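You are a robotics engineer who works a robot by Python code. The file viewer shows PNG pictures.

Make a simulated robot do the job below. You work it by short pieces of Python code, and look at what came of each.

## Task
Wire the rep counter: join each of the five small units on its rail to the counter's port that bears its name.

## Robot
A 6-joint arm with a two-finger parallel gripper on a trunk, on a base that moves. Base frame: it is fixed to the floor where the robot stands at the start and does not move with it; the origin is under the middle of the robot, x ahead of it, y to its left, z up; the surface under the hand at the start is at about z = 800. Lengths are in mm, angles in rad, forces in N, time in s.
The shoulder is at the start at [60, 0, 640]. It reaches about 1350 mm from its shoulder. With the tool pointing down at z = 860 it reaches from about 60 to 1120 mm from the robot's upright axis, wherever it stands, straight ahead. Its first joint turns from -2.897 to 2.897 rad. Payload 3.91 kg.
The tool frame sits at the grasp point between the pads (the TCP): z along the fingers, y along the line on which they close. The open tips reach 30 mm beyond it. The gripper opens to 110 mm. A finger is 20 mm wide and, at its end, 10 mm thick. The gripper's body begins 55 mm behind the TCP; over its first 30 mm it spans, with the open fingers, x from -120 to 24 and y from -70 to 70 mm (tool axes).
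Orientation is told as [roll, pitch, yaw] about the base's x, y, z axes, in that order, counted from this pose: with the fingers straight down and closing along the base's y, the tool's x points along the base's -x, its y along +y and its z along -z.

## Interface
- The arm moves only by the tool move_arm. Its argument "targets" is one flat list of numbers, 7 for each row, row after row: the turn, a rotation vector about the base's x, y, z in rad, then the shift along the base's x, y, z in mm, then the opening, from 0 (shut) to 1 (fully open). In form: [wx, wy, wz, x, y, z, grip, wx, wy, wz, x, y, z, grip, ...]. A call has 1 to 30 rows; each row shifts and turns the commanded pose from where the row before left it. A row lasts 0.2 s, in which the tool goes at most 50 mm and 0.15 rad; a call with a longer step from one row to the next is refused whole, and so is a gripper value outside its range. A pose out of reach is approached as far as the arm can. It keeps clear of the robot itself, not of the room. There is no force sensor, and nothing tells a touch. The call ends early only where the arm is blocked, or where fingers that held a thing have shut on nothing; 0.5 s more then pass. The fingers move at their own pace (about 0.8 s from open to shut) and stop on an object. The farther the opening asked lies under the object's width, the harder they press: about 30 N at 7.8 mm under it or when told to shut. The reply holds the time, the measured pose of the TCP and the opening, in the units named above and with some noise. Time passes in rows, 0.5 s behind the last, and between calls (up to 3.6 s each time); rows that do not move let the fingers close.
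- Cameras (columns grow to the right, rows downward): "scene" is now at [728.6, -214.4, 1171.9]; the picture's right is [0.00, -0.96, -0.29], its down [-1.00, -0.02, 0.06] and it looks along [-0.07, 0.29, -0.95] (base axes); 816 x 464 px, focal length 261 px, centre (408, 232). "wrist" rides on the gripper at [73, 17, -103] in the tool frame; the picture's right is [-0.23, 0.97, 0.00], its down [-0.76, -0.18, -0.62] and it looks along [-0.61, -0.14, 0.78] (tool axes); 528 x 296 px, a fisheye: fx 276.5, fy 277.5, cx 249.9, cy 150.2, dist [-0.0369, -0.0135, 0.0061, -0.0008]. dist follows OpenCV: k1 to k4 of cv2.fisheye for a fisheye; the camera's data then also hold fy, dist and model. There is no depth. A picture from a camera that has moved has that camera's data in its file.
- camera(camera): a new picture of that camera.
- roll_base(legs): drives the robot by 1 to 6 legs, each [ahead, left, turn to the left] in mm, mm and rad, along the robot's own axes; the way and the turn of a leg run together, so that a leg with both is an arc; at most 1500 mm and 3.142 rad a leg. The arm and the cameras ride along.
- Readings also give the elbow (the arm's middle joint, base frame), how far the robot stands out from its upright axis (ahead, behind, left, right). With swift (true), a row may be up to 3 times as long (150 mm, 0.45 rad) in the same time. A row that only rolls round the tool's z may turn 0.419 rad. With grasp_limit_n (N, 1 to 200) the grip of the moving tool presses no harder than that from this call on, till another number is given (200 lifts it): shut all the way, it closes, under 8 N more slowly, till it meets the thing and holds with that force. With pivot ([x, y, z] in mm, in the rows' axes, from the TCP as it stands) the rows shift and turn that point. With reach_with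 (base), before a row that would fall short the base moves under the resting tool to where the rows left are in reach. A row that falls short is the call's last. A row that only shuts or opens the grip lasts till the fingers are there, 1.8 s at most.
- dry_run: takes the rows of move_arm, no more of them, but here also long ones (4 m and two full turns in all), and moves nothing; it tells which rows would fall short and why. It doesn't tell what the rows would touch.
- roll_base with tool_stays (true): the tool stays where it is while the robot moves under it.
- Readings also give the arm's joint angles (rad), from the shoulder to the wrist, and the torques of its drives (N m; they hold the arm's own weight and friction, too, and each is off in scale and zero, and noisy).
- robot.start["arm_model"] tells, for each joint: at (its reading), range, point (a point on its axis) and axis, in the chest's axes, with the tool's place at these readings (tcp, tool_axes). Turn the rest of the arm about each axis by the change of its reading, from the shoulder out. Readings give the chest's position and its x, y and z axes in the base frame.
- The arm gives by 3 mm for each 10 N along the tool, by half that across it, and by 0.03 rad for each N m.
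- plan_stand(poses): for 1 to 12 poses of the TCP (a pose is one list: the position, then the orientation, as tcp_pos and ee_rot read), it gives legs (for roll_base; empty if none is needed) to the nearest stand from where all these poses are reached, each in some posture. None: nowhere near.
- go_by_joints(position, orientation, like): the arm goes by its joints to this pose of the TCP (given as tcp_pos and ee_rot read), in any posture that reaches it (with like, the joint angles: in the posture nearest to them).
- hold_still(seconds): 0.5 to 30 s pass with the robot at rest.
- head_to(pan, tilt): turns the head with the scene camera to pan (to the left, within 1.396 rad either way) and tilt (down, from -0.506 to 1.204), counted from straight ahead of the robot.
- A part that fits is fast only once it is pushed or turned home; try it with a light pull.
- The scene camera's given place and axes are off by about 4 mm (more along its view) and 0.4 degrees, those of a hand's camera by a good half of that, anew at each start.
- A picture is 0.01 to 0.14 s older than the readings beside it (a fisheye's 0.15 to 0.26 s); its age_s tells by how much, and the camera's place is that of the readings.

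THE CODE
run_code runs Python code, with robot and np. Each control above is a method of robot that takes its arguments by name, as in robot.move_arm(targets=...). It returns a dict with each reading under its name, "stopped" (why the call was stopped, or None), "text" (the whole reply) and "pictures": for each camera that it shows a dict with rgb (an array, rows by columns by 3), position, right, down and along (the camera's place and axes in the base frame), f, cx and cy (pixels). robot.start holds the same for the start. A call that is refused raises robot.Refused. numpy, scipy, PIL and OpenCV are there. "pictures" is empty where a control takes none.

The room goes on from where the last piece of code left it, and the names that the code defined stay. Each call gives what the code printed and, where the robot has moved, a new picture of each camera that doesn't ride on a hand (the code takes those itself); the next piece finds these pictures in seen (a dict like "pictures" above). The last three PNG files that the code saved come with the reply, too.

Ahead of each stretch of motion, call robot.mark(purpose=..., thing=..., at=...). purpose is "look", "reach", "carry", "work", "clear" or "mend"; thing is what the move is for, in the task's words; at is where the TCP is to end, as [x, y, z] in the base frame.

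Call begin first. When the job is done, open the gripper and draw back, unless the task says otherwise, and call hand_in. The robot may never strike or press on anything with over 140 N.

Request:
begin()

```text
The code runs in /workdir/runs/start0.
t: 0.0
tcp_pos: [624.6, -240.1, 1130.6]
ee_rot: [-0.001, 0.001, 0.0]
grip_width: 110.3
joint angles: [0.405, 0.044, 0.0, 1.414, 0.0, 1.682, -0.405]
joint torques: [-4.18, -28.82, 1.67, -20.52, 0.05, 0.14, -0.13]
elbow: [124.1, -27.4, 1230.9]
robot x, y, heading: [-2.4, -3.0, 0.001]
stands out: [748.0, 305.0, 305.0, 311.0]
chest position: [61.4, -0.2, 638.9]
chest axes: [[1.0, 0.0, -0.003], [0.0, 1.0, 0.0009], [0.003, -0.0009, 1.0]]
head pan, tilt: [0.295, 0.066]
at 0 s; pictures: scene
```

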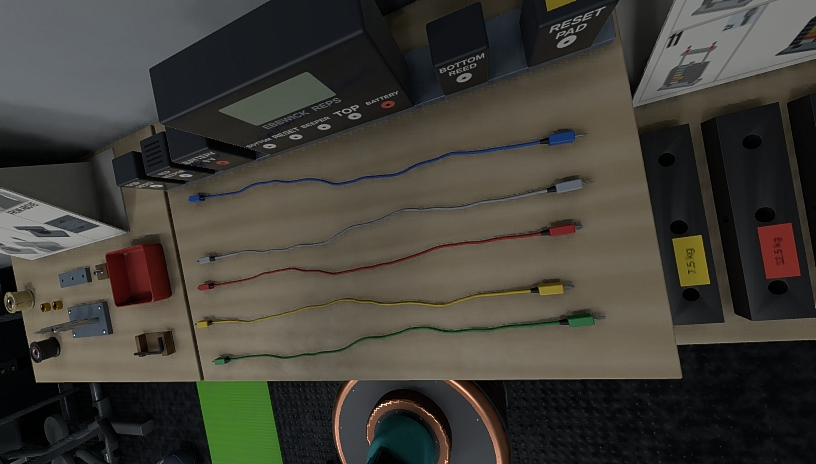

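```python
import json
print({k:v for k,v in robot.start.items() if k not in ('pictures',)})
from PIL import Image
def save(p,name,s=2):
    im=Image.fromarray(p['rgb']); im=im.resize((im.width*s,im.height*s),Image.LANCZOS); im.save(name)
def info(p): print({k:(np.round(v,4).tolist() if isinstance(v,(list,np.ndarray)) else v) for k,v in p.items() if k!='rgb'})
r=robot.camera(camera='scene'); ps=r['pictures']['scene']; info(ps); save(ps,'s0.png')
r=robot.camera(camera='wrist'); pw=r['pictures']['wrist']; info(pw); save(pw,'w0.png')
print(r['text'])
```

```text
{'stopped': None, 'text': 't: 0.0\ntcp_pos: [624.6, -240.1, 1130.6]\nee_rot: [-0.001, 0.001, 0.0]\ngrip_width: 110.3\njoint angles: [0.405, 0.044, 0.0, 1.414, 0.0, 1.682, -0.405]\njoint torques: [-4.18, -28.82, 1.67, -20.52, 0.05, 0.14, -0.13]\nelbow: [124.1, -27.4, 1230.9]\nrobot x, y, heading: [-2.4, -3.0, 0.001]\nstands out: [748.0, 305.0, 305.0, 311.0]\nchest position: [61.4, -0.2, 638.9]\nchest axes: [[1.0, 0.0, -0.003], [0.0, 1.0, 0.0009], [0.003, -0.0009, 1.0]]\nhead pan, tilt: [0.295, 0.066]', 't': 0.0, 'tcp_pos': [624.6, -240.1, 1130.6], 'ee_rot': [-0.001, 0.001, 0.0], 'grip_width': 110.3, 'joint angles': [0.405, 0.044, 0.0, 1.414, 0.0, 1.682, -0.405], 'joint torques': [-4.18, -28.82, 1.67, -20.52, 0.05, 0.14, -0.13], 'elbow': [124.1, -27.4, 1230.9], 'robot x, y, heading': [-2.4, -3.0, 0.001], 'stands out': [748.0, 305.0, 305.0, 311.0], 'chest position': [61.4, -0.2, 638.9], 'chest axes': [[1.0, 0.0, -0.003], [0.0, 1.0, 0.0009], [0.003, -0.0009, 1.0]], 'head pan, tilt': [0.295, 0.066], 'arm_model': {'at': [0.40457, 0.04294, 0.0, 1.41407, -0.00017, 1.68215, -0.40474], 'range': [[-2.86234, 2.86234], [-1.46608, 2.05949], [0.0, 0.0], [0.03491, 2.56563], [-2.86234, 2.86234], [-2.00713, 2.00713], [-3.00197, 3.00197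]], 'point': [[-1.5, 0.4, -149.3], [-1.9, 0.6, 0.7], [4.5, -2.3, 178.4], [62.2, -27.1, 591.2], [217.1, -93.5, 657.5], [556.8, -238.9, 701.0], [557.1, -239.1, 631.0]], 'axis': [[0.003, -0.0009, -1.0], [0.3936, 0.9193, 0.0004], [0.0, 0.0, 0.0], [0.3936, 0.9193, 0.0004], [0.913, -0.391, 0.1167], [0.3936, 0.9193, 0.0002], [0.0052, -0.002, -1.0]], 'slides': [False, False, False, False, False, False, False], 'tcp': [557.8, -239.4, 496.0], 'tool_axes': [[-1.0, -0.0002, -0.0052], [-0.0002, 1.0, -0.002], [0.0052, -0.002, -1.0]]}}
{'position': [728.6, -214.4, 1171.9], 'right': [0.0, -0.9569, -0.2903], 'down': [-0.9977, -0.0196, 0.0648], 'along': [-0.0677, 0.2896, -0.9548], 'f': 260.7, 'cx': 408.0, 'cy': 232.0, 'age_s': 0.025}
{'position': [552.8, -223.9, 1233.7], 'right': [0.2274, 0.9738, -0.0009], 'down': [0.7622, -0.1774, 0.6226], 'along': [0.6062, -0.1422, -0.7825], 'f': 276.5, 'cx': 249.9, 'cy': 150.2, 'fy': 277.5, 'dist': [-0.0369, -0.0135, 0.0061, -0.0008], 'model': 'fisheye', 'age_s': 0.192}
taken
at 0 s; pictures: s0.png, w0.png
```

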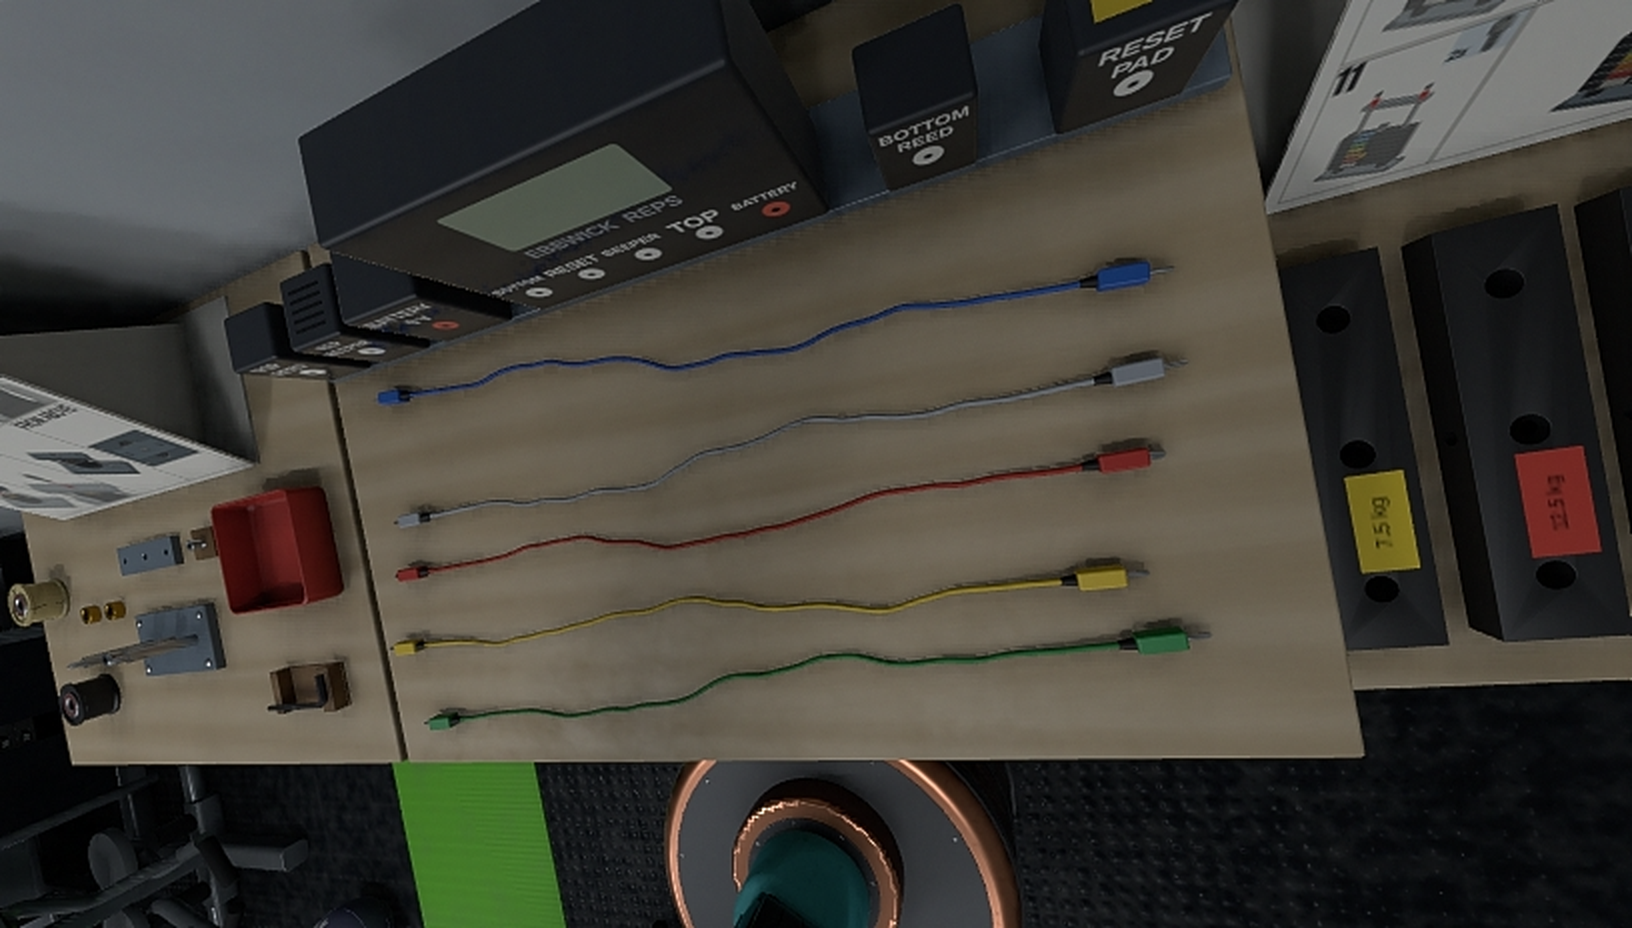

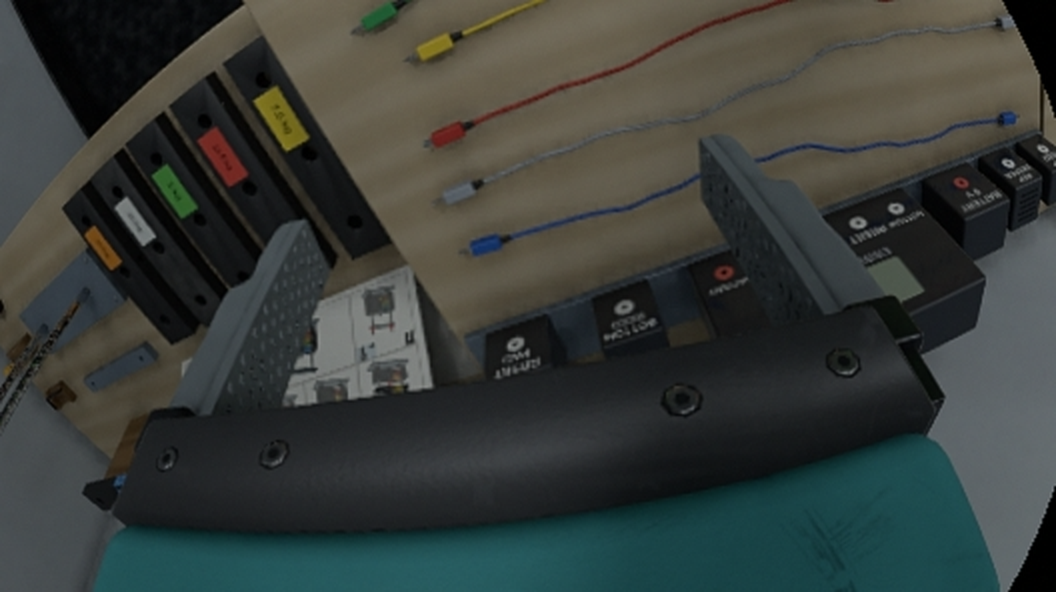

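```python
import cv2
def grab(cam,n=6):
    ims=[];P=[]
    for i in range(n):
        p=robot.camera(camera=cam)['pictures'][cam]; ims.append(p['rgb'].astype(np.float32)); P.append(p)
    q=dict(P[-1]); q['f32']=np.mean(ims,0); q['rgb']=np.clip(q['f32']+.5,0,255).astype(np.uint8)
    for k in ('position','right','down','along'): q[k]=np.mean([np.array(p[k]) for p in P],0)
    q['allpos']=np.array([p['position'] for p in P])
    return q
def crop(p,box,name,s=6,gam=0.7,grid=None):
    x0,y0,x1,y1=box
    a=p.get('f32',p['rgb'].astype(np.float32))[y0:y1,x0:x1]
    a=cv2.resize(a,None,fx=s,fy=s,interpolation=cv2.INTER_CUBIC)
    a=(np.clip(a/255,0,1)**gam*255).astype(np.uint8).copy()
    if grid:
        for x in range((x0//grid+1)*grid,x1,grid):
            X=int((x-x0+.5)*s); cv2.line(a,(X,0),(X,8),(255,255,0),1); cv2.putText(a,str(x),(X-12,20),0,.4,(255,255,0),1)
        for y in range((y0//grid+1)*grid,y1,grid):
            Y=int((y-y0+.5)*s); cv2.line(a,(0,Y),(8,Y),(255,255,0),1); cv2.putText(a,str(y),(10,Y+4),0,.4,(255,255,0),1)
    if name: Image.fromarray(a).save(name)
    return a
S0=grab('scene',10); W0=grab('wrist',10)
print(S0['allpos'],W0['allpos'])
crop(S0,(100,80,420,215),'a.png',5,grid=20)
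crop(S0,(500,110,630,340),'b.png',5,grid=20)
crop(W0,(400,40,528,160),'c.png',8,grid=20)
```

```text
[[ 728.6 -214.4 1171.9]
 [ 728.6 -214.4 1171.9]
 [ 728.6 -214.4 1171.9]
 [ 728.6 -214.4 1171.9]
 [ 728.6 -214.4 1171.9]
 [ 728.6 -214.4 1171.9]
 [ 728.6 -214.4 1171.9]
 [ 728.6 -214.4 1171.9]
 [ 728.6 -214.4 1171.9]
 [ 728.6 -214.4 1171.9]] [[ 552.8 -223.9 1233.7]
 [ 552.8 -223.9 1233.7]
 [ 552.8 -223.9 1233.7]
 [ 552.8 -223.9 1233.7]
 [ 552.8 -223.9 1233.7]
 [ 552.8 -223.9 1233.7]
 [ 552.8 -223.9 1233.7]
 [ 552.8 -223.9 1233.7]
 [ 552.8 -223.9 1233.7]
 [ 552.8 -223.9 1233.7]]
at 0 s; pictures: a.png, b.png, c.png
```

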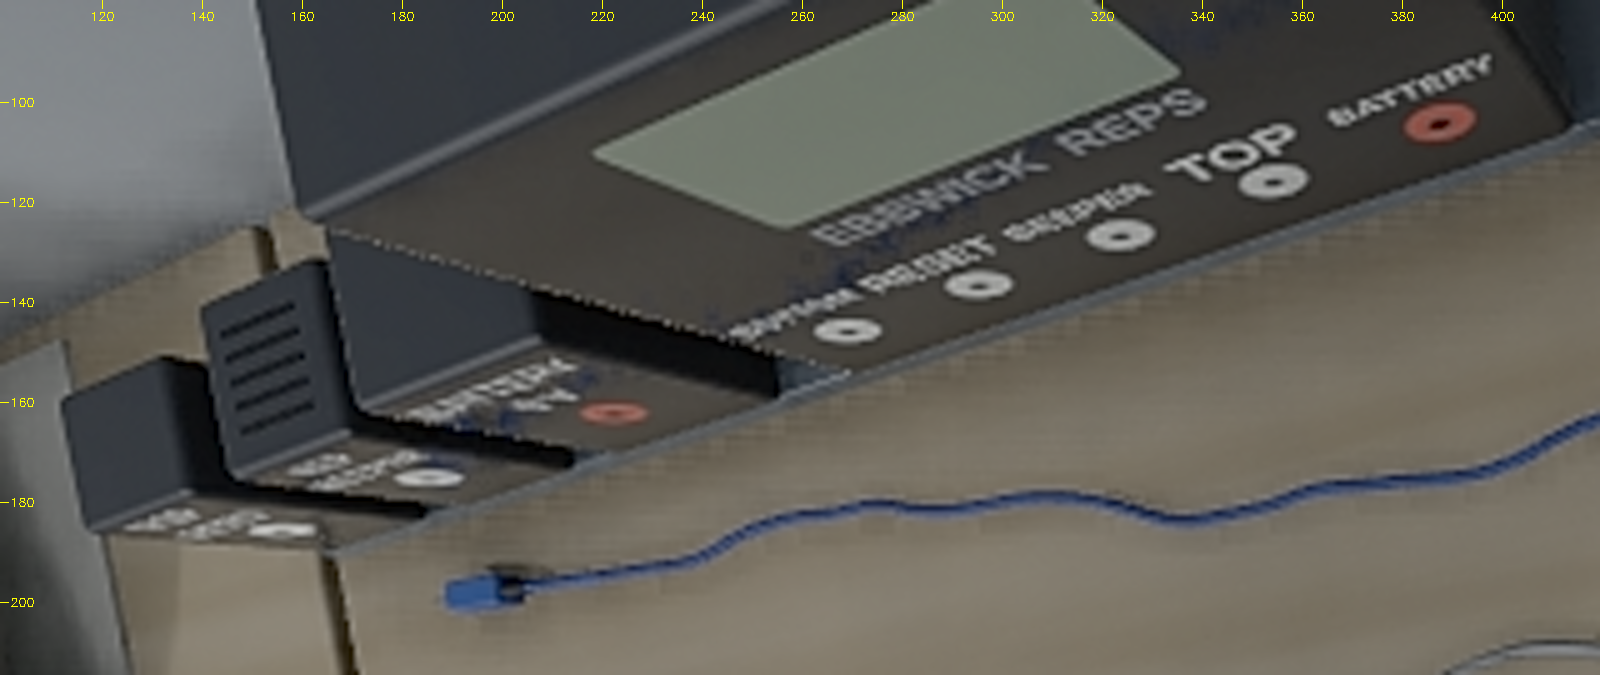

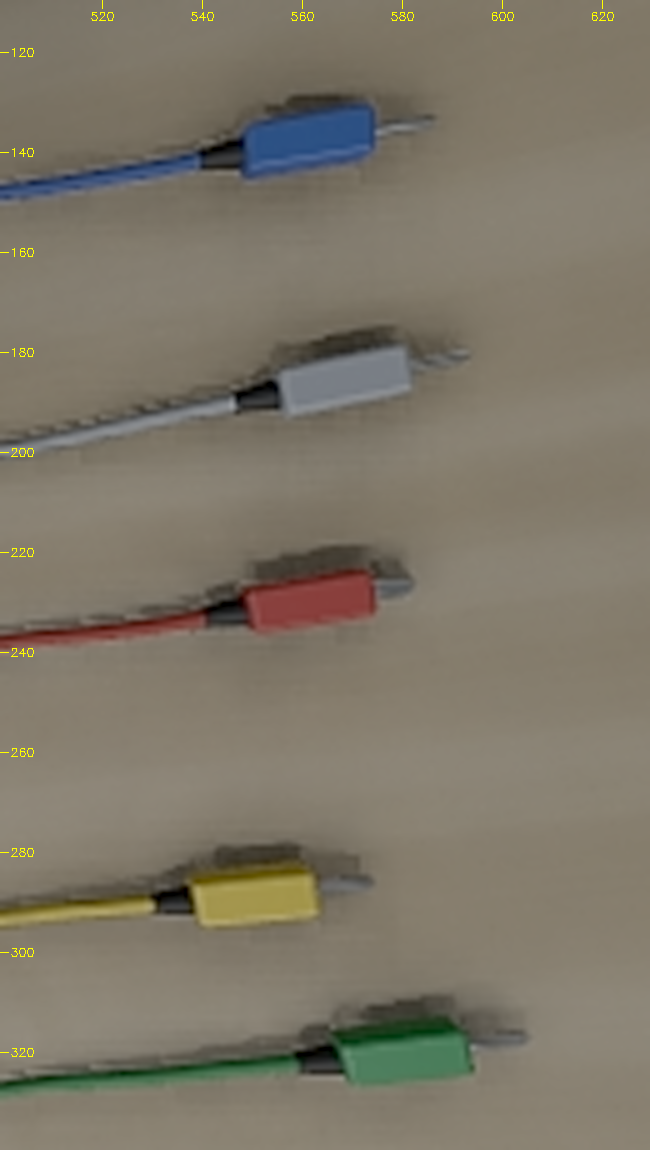

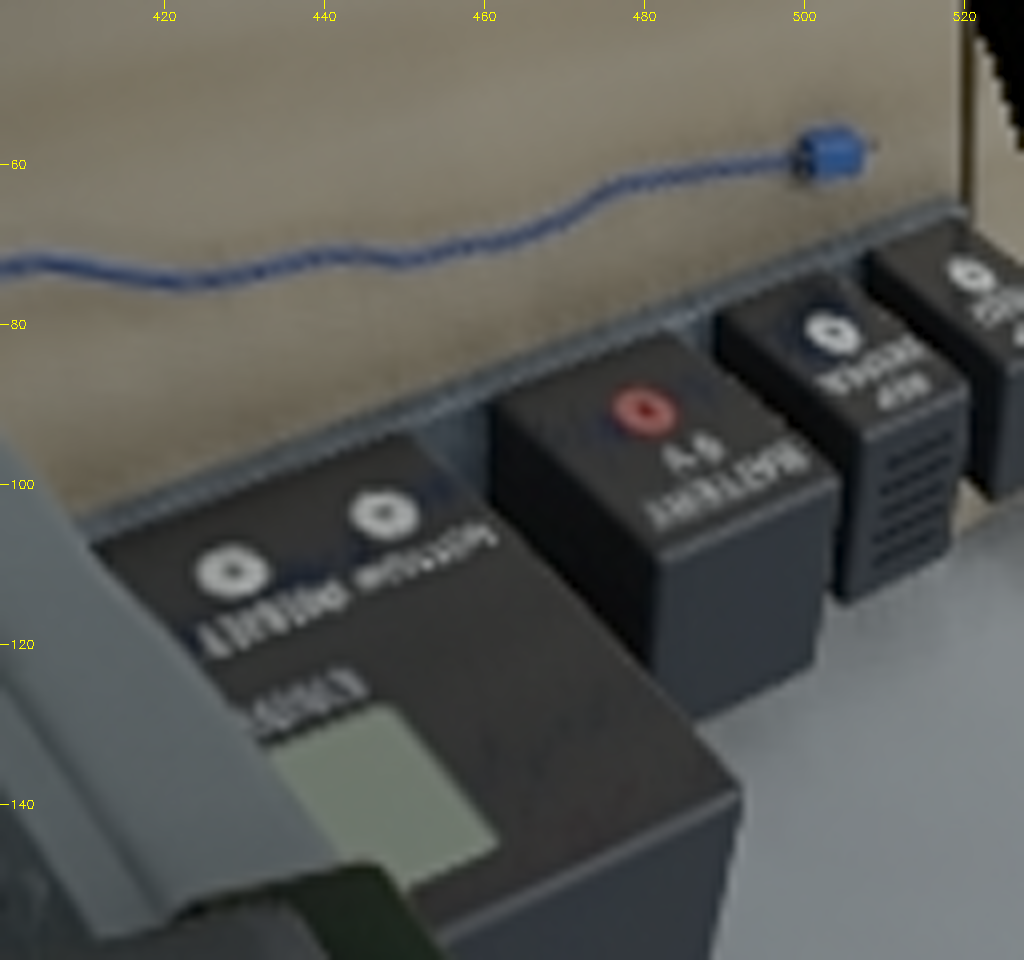

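```python
from scipy.spatial.transform import Rotation as Rot
from scipy import ndimage as ndi, optimize as opt
np.set_printoptions(precision=3,suppress=True,linewidth=160)
def camR(p): return np.array([p['right'],p['down'],p['along']]).T
def ray_c(p,u,v):
    if p.get('model')=='fisheye':
        x=(u-p['cx'])/p['f']; y=(v-p['cy'])/p['fy']; td=np.hypot(x,y); t=td; k=p['dist']
        for i in range(30): t=td/(1+k[0]*t**2+k[1]*t**4+k[2]*t**6+k[3]*t**8)
        s=np.sin(t)/td if td>1e-9 else 1
        return np.array([x*s,y*s,np.cos(t)])
    d=np.array([(u-p['cx'])/p['f'],(v-p['cy'])/p['f'],1]); return d/np.linalg.norm(d)
def ray(p,u,v):
    d=camR(p)@ray_c(p,u,v); return np.array(p['position'],float),d/np.linalg.norm(d)
def proj_c(p,c):
    c=np.asarray(c,float)
    if p.get('model')=='fisheye':
        r=np.hypot(c[...,0],c[...,1])+1e-12; t=np.arctan2(r,c[...,2]); k=p['dist']; td=t*(1+k[0]*t**2+k[1]*t**4+k[2]*t**6+k[3]*t**8)
        return np.stack([p['cx']+p['f']*td*c[...,0]/r,p['cy']+p['fy']*td*c[...,1]/r],-1)
    return np.stack([p['cx']+p['f']*c[...,0]/c[...,2],p['cy']+p['f']*c[...,1]/c[...,2]],-1)
def proj(p,X): return proj_c(p,(np.asarray(X,float)-np.array(p['position']))@camR(p))
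def onz(p,u,v,z):
    o,d=ray(p,u,v); return o+d*(z-o[2])/d[2]
def tri(obs):
    A=np.zeros((3,3));b=np.zeros(3)
    for p,u,v in obs:
        o,d=ray(p,u,v); M=np.eye(3)-np.outer(d,d); A+=M; b+=M@o
    X=np.linalg.solve(A,b); return X,[np.round(proj(p,X)-(u,v),2).tolist() for p,u,v in obs]
def ringc(p,u,v,r=10,red=False):
    a=p['f32']; x0=int(u-r);y0=int(v-r); s=6
    c=cv2.resize(a[y0:y0+2*r+1,x0:x0+2*r+1],None,fx=s,fy=s,interpolation=cv2.INTER_CUBIC)
    g=c[...,0] if red else c.mean(2)
    cx=int((u-x0+.5)*s); cy=int((v-y0+.5)*s); k=max(2,r//3)*s
    hi=np.percentile(g[cy-k:cy+k,cx-k:cx+k],90); lo=np.percentile(g,30)
    m=ndi.binary_fill_holes(g>(hi+lo)/2); m=ndi.binary_opening(m,iterations=6); l,n=ndi.label(m); mm=l==l[cy,cx]
    yy,xx=np.nonzero(mm); return (xx.mean()+.5)/s-.5+x0,(yy.mean()+.5)/s-.5+y0
pp={'uTOP':((156,185.5),(520.3,73)),'uBEEP':((185,175),(503.5,81)),'uBAT':((222,162),(480,91)),'cBOT':((269,145.6),(447.5,104)),'cRES':((295,136.5),(428.5,111)),'cBAT':((387.5,104),(362,136.5)),'uBOT':((464,77),(312,153)),'uRES':((566,41),(258,171))}
for k,(a,b) in pp.items():
    red='BAT' in k
    try:
        a2=ringc(S0,*a,r=13 if k=='uRES' else 10,red=red); b2=ringc(W0,*b,r=7,red=red)
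    except Exception as e: print(e); a2,b2=a,b
    print(k,np.round(a2,2),np.round(b2,2),*tri([(S0,*a2),(W0,*b2)]))
crop(W0,(160,0,300,140),'a.png',7,grid=20)
crop(S0,(180,185,250,375),'b.png',6,grid=10)
```

```text
uTOP [156.07 184.99] [521.09  74.05] [784.864 394.01  830.247] [[-0.62, -0.15], [-0.26, -0.22]]
uBEEP [185.31 175.13] [503.79  81.31] [799.407 309.378 832.911] [[-0.46, -0.13], [-0.22, -0.17]]
uBAT [222.32 162.14] [480.16  90.95] [817.247 218.777 833.05 ] [[-0.37, -0.11], [-0.2, -0.13]]
cBOT [269.12 145.66] [447.59 103.84] [836.87 117.69 833.77] [[-0.19, -0.06], [-0.12, -0.06]]
cRES [295.32 136.45] [428.62 111.08] [846.867  67.616 833.61 ] [[-0.14, -0.04], [-0.1, -0.03]]
cBAT [387.52 104.  ] [361.57 135.97] [876.112 -83.673 835.063] [[0.11, 0.03], [0.07, 0.03]]
uBOT [463.7   77.19] [311.67 153.29] [ 897.015 -183.616  833.197] [[0.25, -0.02], [0.17, 0.0]]
uRES [566.25  41.1 ] [257.29 171.69] [ 919.734 -294.557  832.314] [[0.37, -0.16], [0.18, -0.06]]
at 0 s; pictures: a.png, b.png
```

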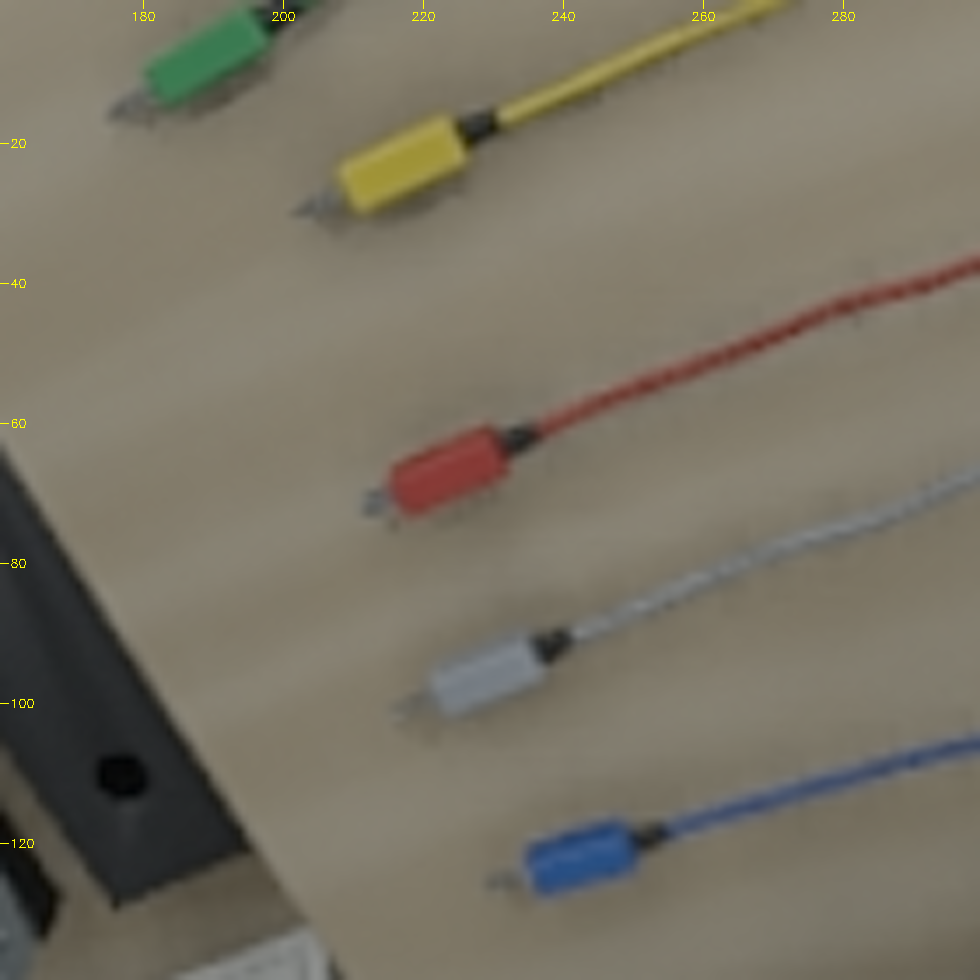

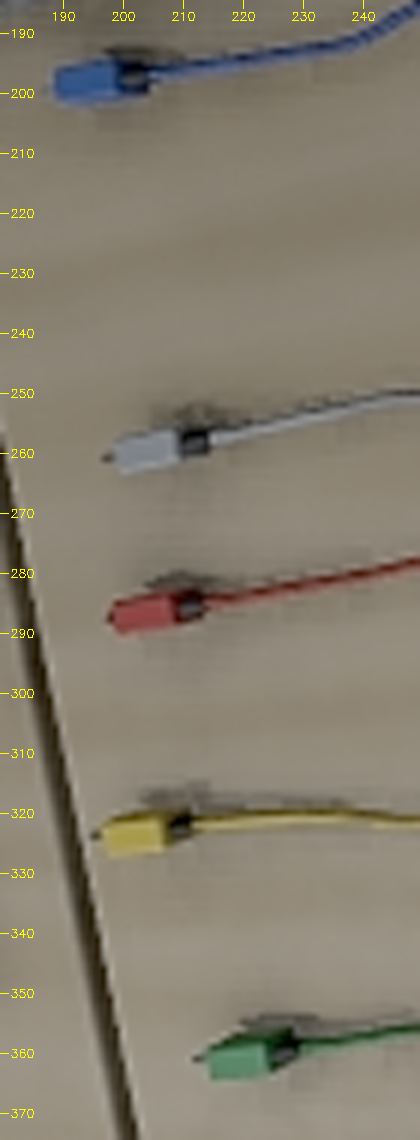

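```python
PH=np.arctan2(919.734-784.864,394.01+294.557); print('bench yaw',np.degrees(PH))
Rb=Rot.from_euler('z',PH).as_matrix(); O=np.array([856.7,17.2,800.])
def toB(X): return (np.asarray(X)-O)@Rb
def frB(b): return np.asarray(b,float)@Rb.T+O
# right plugs: body back centre, body front centre, tip, relief end  (scene px) 
R_s={'blue':((548,139),(574,135),(586,133),(539,141)),'grey':((555,187.3),(581,182.8),(593,180),(546,189.8)),'red':((549,231),(574,227.5),(582,225.8),(540,232.3)),'yellow':((538,289),(562.5,287.7),(574,285.5),(530,289.7)),'green':((567,321),(593,319),(605,316.3),(558.7,321.6))}
R_w={'blue':((249.5,119.5),(235,124),(228.5,125.3),(254,117.8)),'grey':((235.8,93.3),(221.5,98.7),(215.5,101),(240.5,90.3)),'red':((230.8,63.5),(216,69.5),(211,71.5),(235.7,61)),'yellow':((224.8,18.6),(208.8,26.3),(201,29.3),(229.8,16.3)),'green':((196,2.5),(181,11.6),(175,15.5),(201.5,0))}
for k in R_s:
    Xs=[tri([(S0,*a),(W0,*b)]) for a,b in zip(R_s[k],R_w[k])]
    print(k,[ (toB(x[0]).round(1).tolist()) for x in Xs])
    print('   ',[toB(onz(S0,*a,z)).round(1).tolist() for a,z in zip(R_s[k],(812,812,806,806))])
L_s={'blue':((199,197),(188.5,198)),'grey':((209,258.7),(199,260)),'red':((208,285.7),(198,287)),'yellow':((206.5,322.5),(196.5,323.5)),'green':((224,360),(214,361))}
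for k in L_s: print(k,[toB(onz(S0,*a,812)).round(1).tolist() for a in L_s[k]])
def onface(p,u,v,a=0):
    o,d=ray(p,u,v); o=toB(o); d=d@Rb; return o+d*(a-o[0])/d[0]
for n,a in {'counter TR':(362,30),'counter TL':(163,123),'counter BR':(414,106),'uBOT TL':(433,66),'uBOT TR':(487,46),'uBAT TL':(172,161),'uBAT TR':(207,147),'uBEEP TL':(146,175),'uBEEP TR':(170,165),'uTOP TL':(118,186),'uTOP TR':(138,177),'uRES TL':(537,27),'uRES BR':(590,44),'cBEEP':(323.5,126.3),'cTOP':(353.7,115.5)}.items(): print(n,onface(S0,*a))
for n,a in {'tab FL':(203,381),'tab FR':(681,378),'tab R':(615,20),'rail R':(615,40),'rail L':(166,190),'tab BL':(153,124),'bin':(172,295),'bin2':(161,245),'card':(128,233),'card2':(32,259),'rcard':(634,106),'w1':(690,124),'w2':(724,321)}.items(): print(n,toB(onz(S0,*a,800)))
print('robot',toB([0,0,0]), 'cam',toB(S0['position']),'tcp',toB(robot.start['tcp_pos']))
crop(S0,(0,0,816,464),'a.png',2,grid=50)
```

```text
bench yaw 11.082253051105562
blue [[-88.1, -294.5, -14.2], [-91.8, -323.3, -11.6], [-92.3, -337.5, -15.2], [-87.6, -284.6, -15.1]]
    [[-93.7, -287.9, 12.0], [-96.7, -315.5, 12.0], [-96.6, -329.9, 6.0], [-92.1, -279.2, 6.0]]
grey [[-152.1, -291.8, -8.2], [-153.0, -320.7, -8.6], [-152.4, -334.2, -10.9], [-152.9, -281.9, -10.8]]
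    [[-153.0, -286.1, 12.0], [-153.9, -313.9, 12.0], [-153.2, -328.5, 6.0], [-153.6, -277.1, 6.0]]
red [[-206.8, -275.6, -9.5], [-207.4, -304.4, -10.6], [-207.1, -314.5, -13.1], [-206.9, -265.7, -11.2]]
    [[-204.7, -271.1, 12.0], [-205.2, -298.5, 12.0], [-205.3, -308.8, 6.0], [-205.1, -261.8, 6.0]]
yellow [[-282.3, -250.1, -11.0], [-282.6, -278.6, -7.2], [-283.0, -293.7, -13.3], [-282.2, -240.7, -11.1]]
    [[-275.5, -246.9, 12.0], [-276.9, -274.6, 12.0], [-277.3, -288.8, 6.0], [-277.1, -238.0, 6.0]]
green [[-328.4, -278.3, -10.5], [-326.7, -307.0, -7.8], [-325.7, -320.9, -11.6], [-328.0, -268.2, -9.2]]
    [[-318.9, -272.9, 12.0], [-318.5, -301.1, 12.0], [-318.6, -315.8, 6.0], [-321.5, -264.6, 6.0]]
blue [[-37.9, 303.1, 12.0], [-33.9, 330.7, 12.0]]
grey [[-155.9, 308.4, 12.0], [-154.6, 335.1, 12.0]]
red [[-206.3, 324.7, 12.0], [-205.8, 352.0, 12.0]]
yellow [[-276.9, 347.9, 12.0], [-276.9, 375.8, 12.0]]
green [[-352.4, 320.9, 12.0], [-353.7, 348.1, 12.0]]
counter TR [   0.    -131.107  164.605]
counter TL [ -0.    126.37  161.254]
counter BR [   0.    -131.533    4.523]
uBOT TL [   0.    -174.935   80.153]
uBOT TR [   0.    -232.28    79.839]
uBAT TL [  0.    239.711  86.591]
uBAT TR [  0.    161.165  88.333]
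uBEEP TL [  0.    323.916  75.525]
uBEEP TR [  0.    258.561  78.411]
uTOP TL [  0.    405.176  73.719]
uTOP TR [  0.    339.75   78.209]
uRES TL [   0.    -279.551   80.339]
uRES BR [   0.    -346.943   12.017]
cBEEP [ 0.    -0.356 34.377]
cTOP [  0.    -51.049  35.169]
tab FL [-401.021  409.139    0.   ]
tab FR [-399.548 -381.997    0.   ]
tab R [  22.763 -379.513    0.   ]
rail R [   0.799 -376.234    0.   ]
rail L [ -0.084 407.291   0.   ]
tab BL [136.97  407.281   0.   ]
bin [-215.197  451.131    0.   ]
bin2 [-107.294  454.548    0.   ]
card [-64.34  553.252   0.   ]
card2 [-62.945 970.129   0.   ]
rcard [ -78.647 -383.006    0.   ]
w1 [-113.558 -429.428    0.   ]
w2 [-335.039 -429.098    0.   ]
robot [-844.031  147.794 -800.   ] cam [-170.229 -202.658  371.9  ] tcp [-277.23  -207.888  330.6  ]
at 0 s; pictures: a.png
```

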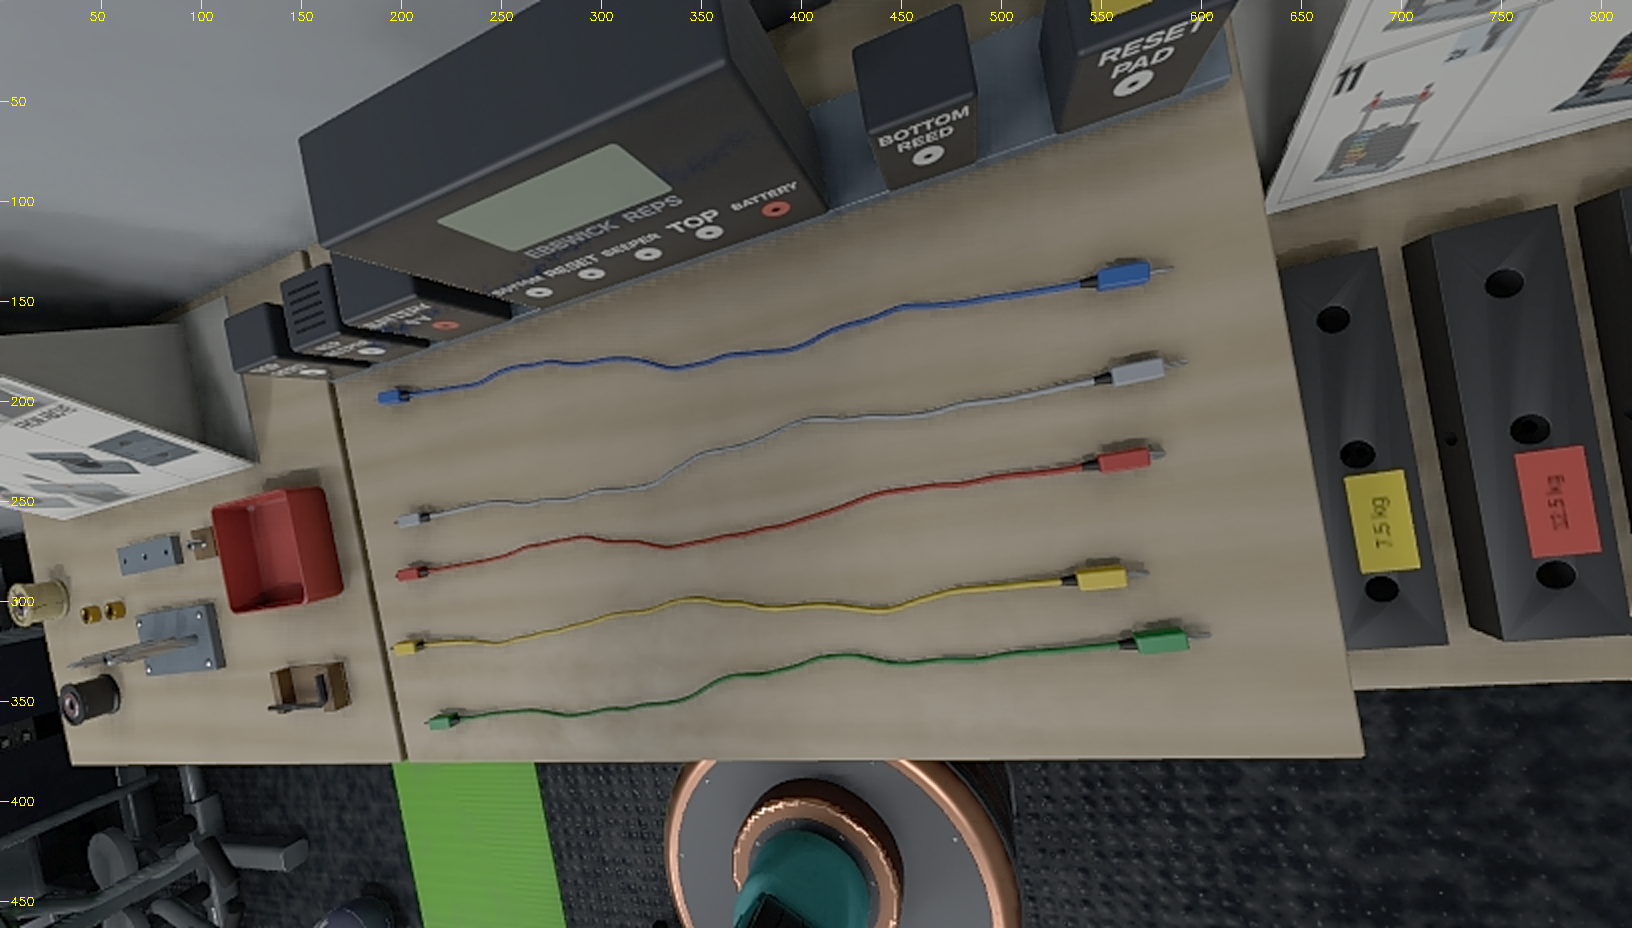

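```python
for n,(a,b) in {'counter TL':((163,123),(491.7,138.8)),'disp TL':((218,110),(461.3,144.3)),'disp BL':((256.5,125.2),(448,126.8)),'uBAT TL':((171.5,161.5),(503.7,99)),'uBAT TR':((207,147),(482,108.3)),'uBAT BR':((255,158.5),(460.5,89.5)),'uBEEP BR':((214,172),(488.5,78.5)),'uBEEP TR':((169.5,165),(507,93.5)),'blueL':((194.5,197.7),(503.3,58)),'bend':((336,182.8),(423,74.3)),'bend2':((238,191),(476,62.5)),'greyL':((204,259.2),(503,11))}.items():
    X,e=tri([(S0,*a),(W0,*b)]); print(n,toB(X),e)
crop(S0,(500,0,680,120),'a.png',7,grid=20)
crop(W0,(190,110,380,200),'b.png',7,grid=20)
for nm in ('arm_model',): print(robot.start[nm])
print([m for m in dir(robot) if not m.startswith('_')])
```

```text
counter TL [  1.406 128.649 161.505] [[-1.77, -0.68], [-0.55, -0.56]]
disp TL [  0.831  61.56  145.039] [[0.03, 0.01], [-0.01, 0.02]]
disp BL [ 1.739 63.616 92.209] [[-0.29, -0.1], [-0.15, -0.09]]
uBAT TL [ -0.198 241.738  85.947] [[0.17, 0.06], [0.04, 0.06]]
uBAT TR [  4.734 171.376  80.003] [[0.31, 0.11], [0.11, 0.11]]
uBAT BR [  1.776 164.833   3.145] [[-0.02, -0.0], [-0.03, -0.0]]
uBEEP BR [  3.679 269.419  -0.215] [[0.07, 0.02], [0.02, 0.03]]
uBEEP TR [  5.469 273.872  69.145] [[0.23, 0.07], [0.07, 0.08]]
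blueL [-29.331 344.733 -10.072] [[0.8, 0.2], [0.36, 0.3]]
bend [-71.423  40.436  -0.361] [[-12.56, 0.75], [-9.5, -0.62]]
bend2 [-39.647 234.807 -13.766] [[0.59, 0.15], [0.31, 0.22]]
greyL [-154.484  341.745   -2.271] [[0.27, 0.04], [0.13, 0.1]]
{'at': [0.40457, 0.04294, 0.0, 1.41407, -0.00017, 1.68215, -0.40474], 'range': [[-2.86234, 2.86234], [-1.46608, 2.05949], [0.0, 0.0], [0.03491, 2.56563], [-2.86234, 2.86234], [-2.00713, 2.00713], [-3.00197, 3.00197]], 'point': [[-1.5, 0.4, -149.3], [-1.9, 0.6, 0.7], [4.5, -2.3, 178.4], [62.2, -27.1, 591.2], [217.1, -93.5, 657.5], [556.8, -238.9, 701.0], [557.1, -239.1, 631.0]], 'axis': [[0.003, -0.0009, -1.0], [0.3936, 0.9193, 0.0004], [0.0, 0.0, 0.0], [0.3936, 0.9193, 0.0004], [0.913, -0.391, 0.1167], [0.3936, 0.9193, 0.0002], [0.0052, -0.002, -1.0]], 'slides': [False, False, False, False, False, False, False], 'tcp': [557.8, -239.4, 496.0], 'tool_axes': [[-1.0, -0.0002, -0.0052], [-0.0002, 1.0, -0.002], [0.0052, -0.002, -1.0]]}
['Refused', 'start']
at 0 s; pictures: a.png, b.png
```

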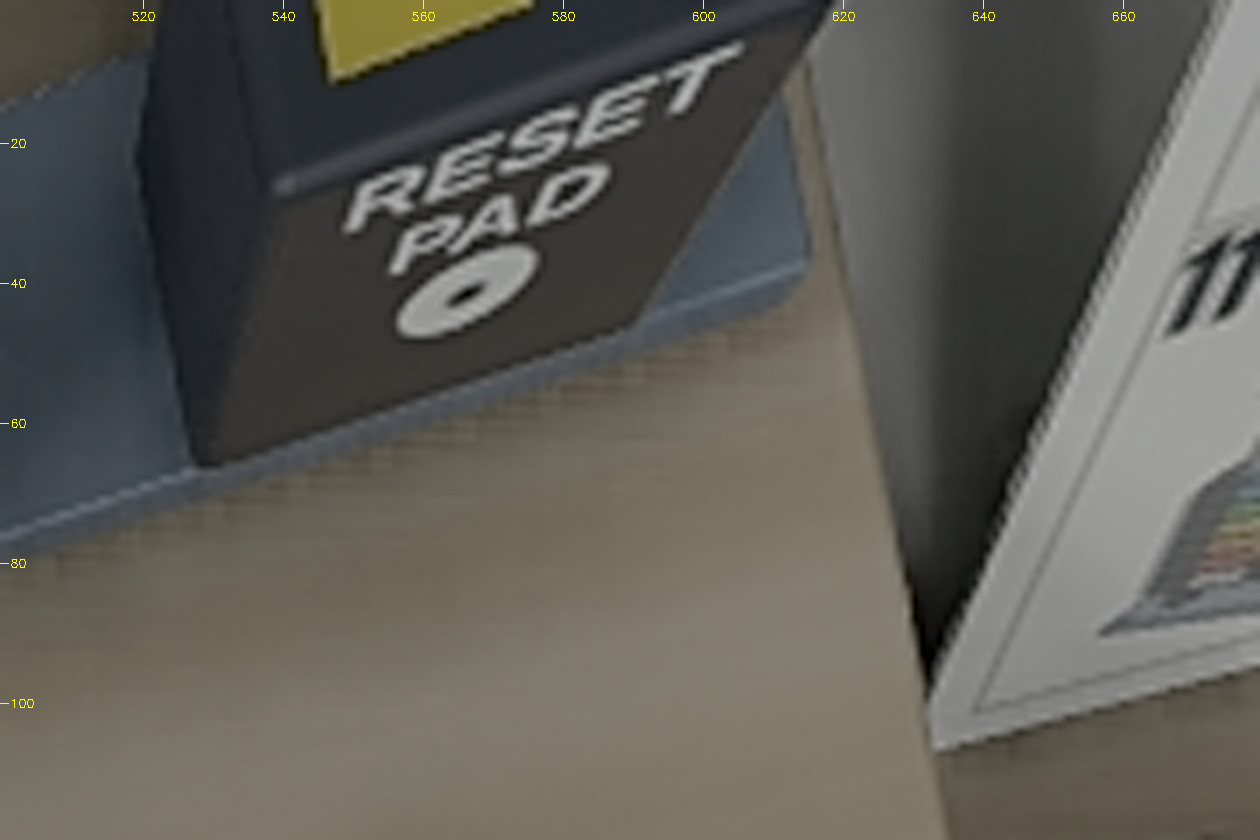

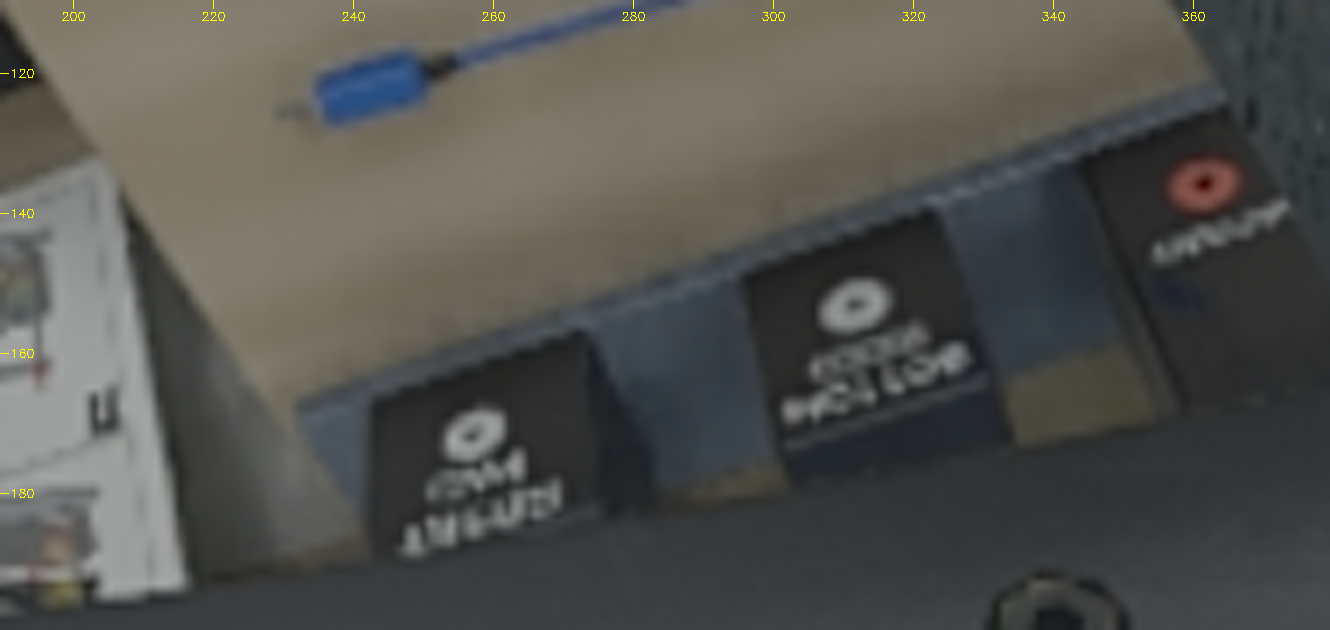

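```python
R0=np.diag([-1.,1,-1])
def Rtool(yaw,tilt,roll=0):  # yaw rel. to the bench, tilt: fingers lean forward along the plug
    return Rot.from_euler('z',PH+yaw).as_matrix()@Rot.from_euler('x',roll).as_matrix()@Rot.from_euler('y',-tilt).as_matrix()@R0
def R_of(e): return Rot.from_euler('xyz',e).as_matrix()@R0
def e_of(R): return Rot.from_matrix(R@R0.T).as_euler('xyz')
am=robot.start['arm_model']; CH=np.array(robot.start['chest position']); CA=np.array(robot.start['chest axes']).T
JI=[0,1,3,4,5,6]
def fk(q,pts=False):
    R=np.eye(3);t=np.zeros(3);P=[]
    for i in JI:
        a=np.array(am['axis'][i]);a=a/np.linalg.norm(a);p=np.array(am['point'][i]); P.append(CH+CA@(R@p+t))
        Ri=Rot.from_rotvec(a*(q[i]-am['at'][i])).as_matrix(); t=t+R@(p-Ri@p); R=R@Ri
    out=CH+CA@(R@np.array(am['tcp'])+t),CA@R@np.array(am['tool_axes']).T
    return out+(np.array(P),) if pts else out
def ik(p,R,q0=None):
    q0=np.array(am['at'] if q0 is None else q0,float)
    def f(x):
        q=q0.copy();q[JI]=x;pp_,RR=fk(q); return np.r_[(pp_-p)/300,Rot.from_matrix(RR@R.T).as_rotvec()]
    s=opt.least_squares(f,q0[JI]); q=q0.copy();q[JI]=s.x; return q,s.cost
p0=np.array(robot.start['tcp_pos']);Rs=R_of(robot.start['ee_rot'])
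print(robot.dry_run(targets=[0,0,0,104,25,-20,1])['text'])
d=np.radians
for nm,b,yaw in [('blueR',(-90,-290,20),-90),('greenR',(-325,-275,20),-90),('greyL',(-155,310,20),90),('greenL',(-355,320,20),90),('uRES',(-45,-294,60),0),('cBEEP',(-45,0,60),0),('uTOP',(-45,384,60),0)]:
    for tl in (25,50):
        R=Rtool(d(yaw),d(tl));p=frB(b); q,c=ik(p,R)
        r=robot.dry_run(targets=list(Rot.from_matrix(R@Rs.T).as_rotvec())+list(p-p0)+[1])
        print(nm,tl,q,round(c,6),r['text'][:200], toB(fk(q,True)[2][2]).round())
```

```text
every row is in reach
blueR 25 [ 0.261  0.361  0.     1.612 -0.463  1.017  1.333] 0.0 every row is in reach [-558.   26.  378.]
blueR 50 [ 0.176  0.35   0.     1.735 -1.036  0.98   1.782] 0.0 every row is in reach [-555.   47.  381.]
greenR 25 [ 0.421  0.028  0.     2.049 -0.473  0.859  1.232] 0.0 every row is in reach [-734.  100.  431.]
greenR 50 [ 0.312  0.013  0.     2.177 -1.14   0.83   1.833] 0.0 every row is in reach [-738.  111.  432.]
greyL 25 [-0.33   0.144  0.     1.911  0.495  1.078 -1.67 ] 0.0 every row is in reach [-656.  155.  420.]
greyL 50 [-0.219  0.175  0.     1.98   0.97   1.19  -2.027] 0.0 every row is in reach [-637.  141.  415.]
greenL 25 [-0.414 -0.178  0.     2.256  0.504  1.022 -1.608] 0.0 every row is in reach [-844.  124.  431.]
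greenL 50 [-0.254 -0.146  0.     2.338  0.996  1.146 -2.043] 0.0 every row is in reach [-826.  134.  433.]
uRES 25 [ 0.389  0.357  0.     1.543  0.303  0.893 -0.732] 0.0 every row is in reach [-577.   -1.  379.]
uRES 50 [ 0.442  0.292  0.     1.741  0.986  0.577 -1.345] 0.0 every row is in reach [-613.    9.  394.]
cBEEP 25 [ 0.013  0.17   0.     1.8    0.127  0.747 -0.281] 0.0 every row is in reach [-643.  107.  416.]
cBEEP 50 [ 0.037  0.095  0.     1.999  0.76   0.256 -0.893] 0.0 every row is in reach [-686.  113.  425.]
uTOP 25 [-0.555  0.22   0.     1.735 -0.213  0.787  0.482] 0.0 every row is in reach [-622.  199.  408.]
uTOP 50 [-0.594  0.149  0.     1.932 -0.945  0.378  1.176] 0.0 every row is in reach [-662.  189.  419.]
at 0 s; pictures: scene
```

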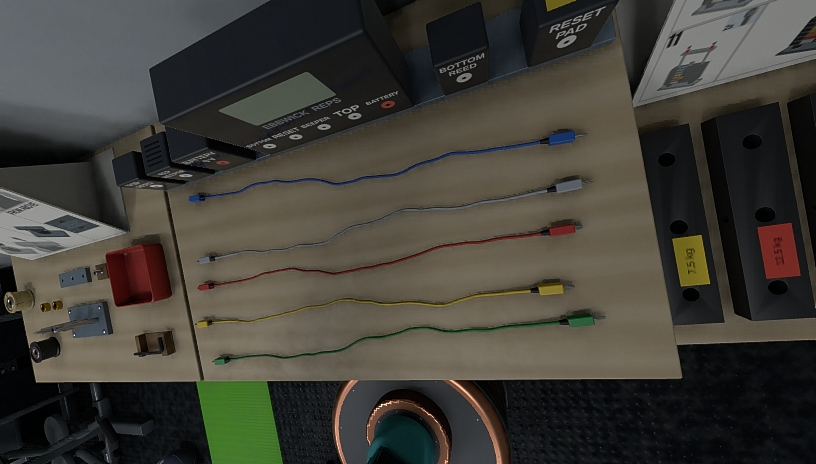

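```python
from scipy.spatial.transform import Slerp
from scipy.interpolate import PchipInterpolator
C={'p':np.array(robot.start['tcp_pos'],float),'R':R_of([0,0,0]),'g':1.0}
LOG=[]; PICS=[]
def plan(wps,v=42,w=0.13,nmin=2,gspan=(0,1)):
    # wps: list of (p,R,g); smooth path through them, eased at both ends
    Ps=np.array([C['p']]+[np.asarray(x[0],float) for x in wps]); Rs_=Rot.from_matrix([C['R']]+[x[1] for x in wps]); G=np.array([C['g']]+[x[2] for x in wps])
    seg=[max(np.linalg.norm(Ps[i+1]-Ps[i])/v,(Rs_[i+1]*Rs_[i].inv()).magnitude()/w,1e-3) for i in range(len(wps))]
    T=np.r_[0,np.cumsum(seg)]; f=PchipInterpolator(T,toB(Ps)); sl=Slerp(T,Rs_)
    n=max(nmin,int(np.ceil(T[-1]+1)))
    while True:
        wt=np.ones(n)
        if n>=3: wt[0]=.5; wt[-1]=.4
        s=np.clip(np.r_[0,np.cumsum(wt)]/wt.sum()*T[-1],0,T[-1])
        P=frB(f(s)); RR=sl(s); g=np.interp(s,T,G)
        rows=np.array([np.r_[(RR[i+1]*RR[i].inv()).as_rotvec(),P[i+1]-P[i],g[i+1]] for i in range(n)])
        if np.linalg.norm(rows[:,:3],axis=1).max()<0.149 and np.linalg.norm(rows[:,3:6],axis=1).max()<49.5: break
        n+=1
    return rows,P,RR
def send(rows,**kw):
    r=robot.move_arm(targets=[float(x) for x in np.asarray(rows).ravel()],**kw)
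    for row in np.asarray(rows).reshape(-1,7):
        C['p']=C['p']+row[3:6]; C['R']=Rot.from_rotvec(row[:3]).as_matrix()@C['R']; C['g']=row[6]
    LOG.append(({k:v for k,v in r.items() if k!='pictures'},dict(C))); C['r']=LOG[-1][0]
    print('t',r['t'],'stopped',r['stopped'],'tcpB',toB(r['tcp_pos']).round(1),'err',((np.array(r['tcp_pos'])-C['p'])@Rb).round(1),'rerr',(Rot.from_matrix(R_of(r['ee_rot'])@C['R'].T).as_rotvec()@Rb).round(4),'grip',r['grip_width'],'q',r['joint angles'])
    return r
def go(wps,v=42,w=0.13,nmin=2,**kw):
    rows,P,RR=plan(wps,v,w,nmin)
    dr=robot.dry_run(targets=[float(x) for x in rows.ravel()])
    if 'every row is in reach' not in dr['text']: raise RuntimeError(dr['text'])
    return send(rows,**kw)
def wpic(tag,n=6):
    q=grab('wrist',n); q['tag']=tag; q['Cp']=C['p'].copy(); q['CR']=C['R'].copy(); q['read']=C.get('r'); PICS.append(q); return q
W0['tag']='start';W0['Cp']=C['p'].copy();W0['CR']=C['R'].copy();W0['read']={k:v for k,v in robot.start.items() if k!='pictures'};PICS.append(W0)
R=Rtool(d(-90),d(30)); p=frB((-100,-280,130))
robot.mark(purpose='reach',thing='right plug of the blue lead',at=[float(x) for x in frB((-92,-285,15))])
r=go([(p,R,0.36)]); print(r['text'], r['pictures'].keys())
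W1=wpic('h1'); S1=grab('scene'); info({k:v for k,v in W1.items() if k in('position','right','down','along')}); print(S1['position'])
crop(W1,(0,0,528,296),'a.png',3,grid=50); crop(S1,(0,0,816,464),'b.png',2,grid=50)
```

```text
t 4.1 stopped None tcpB [-101.7 -279.2  130.3] err [-1.7  0.8  0.3] rerr [ 0.003 -0.    -0.002] grip 38.9 q [0.237, 0.276, 0.0, 1.534, -0.52, 1.148, 1.316]
t: 4.1
tcp_pos: [810.6, -276.3, 930.3]
ee_rot: [0.0, -0.521, -1.379]
grip_width: 38.9
joint angles: [0.237, 0.276, 0.0, 1.534, -0.52, 1.148, 1.316]
joint torques: [-4.8, -44.81, 2.08, -20.81, -0.85, 0.13, -0.13]
elbow: [259.6, -48.4, 1195.5]
joints allow a turn about the tool's z of: [1.571, -4.189]
robot x, y, heading: [-2.4, -3.0, 0.001]
stands out: [882.0, 305.0, 305.0, 365.0]
chest position: [62.9, -1.3, 640.6]
chest axes: [[1.0, 0.0, -0.0042], [0.0, 1.0, 0.0008], [0.0042, -0.0008, 1.0]]
head pan, tilt: [0.295, 0.066] dict_keys([])
{'position': [805.7, -160.3, 983.5], 'right': [0.9937, -0.0077, 0.1118], 'down': [-0.1065, -0.3771, 0.9201], 'along': [0.035, -0.9262, -0.3755]}
[ 850.8 -340.8 1018.8]
at 4 s; pictures: scene, a.png, b.png
```

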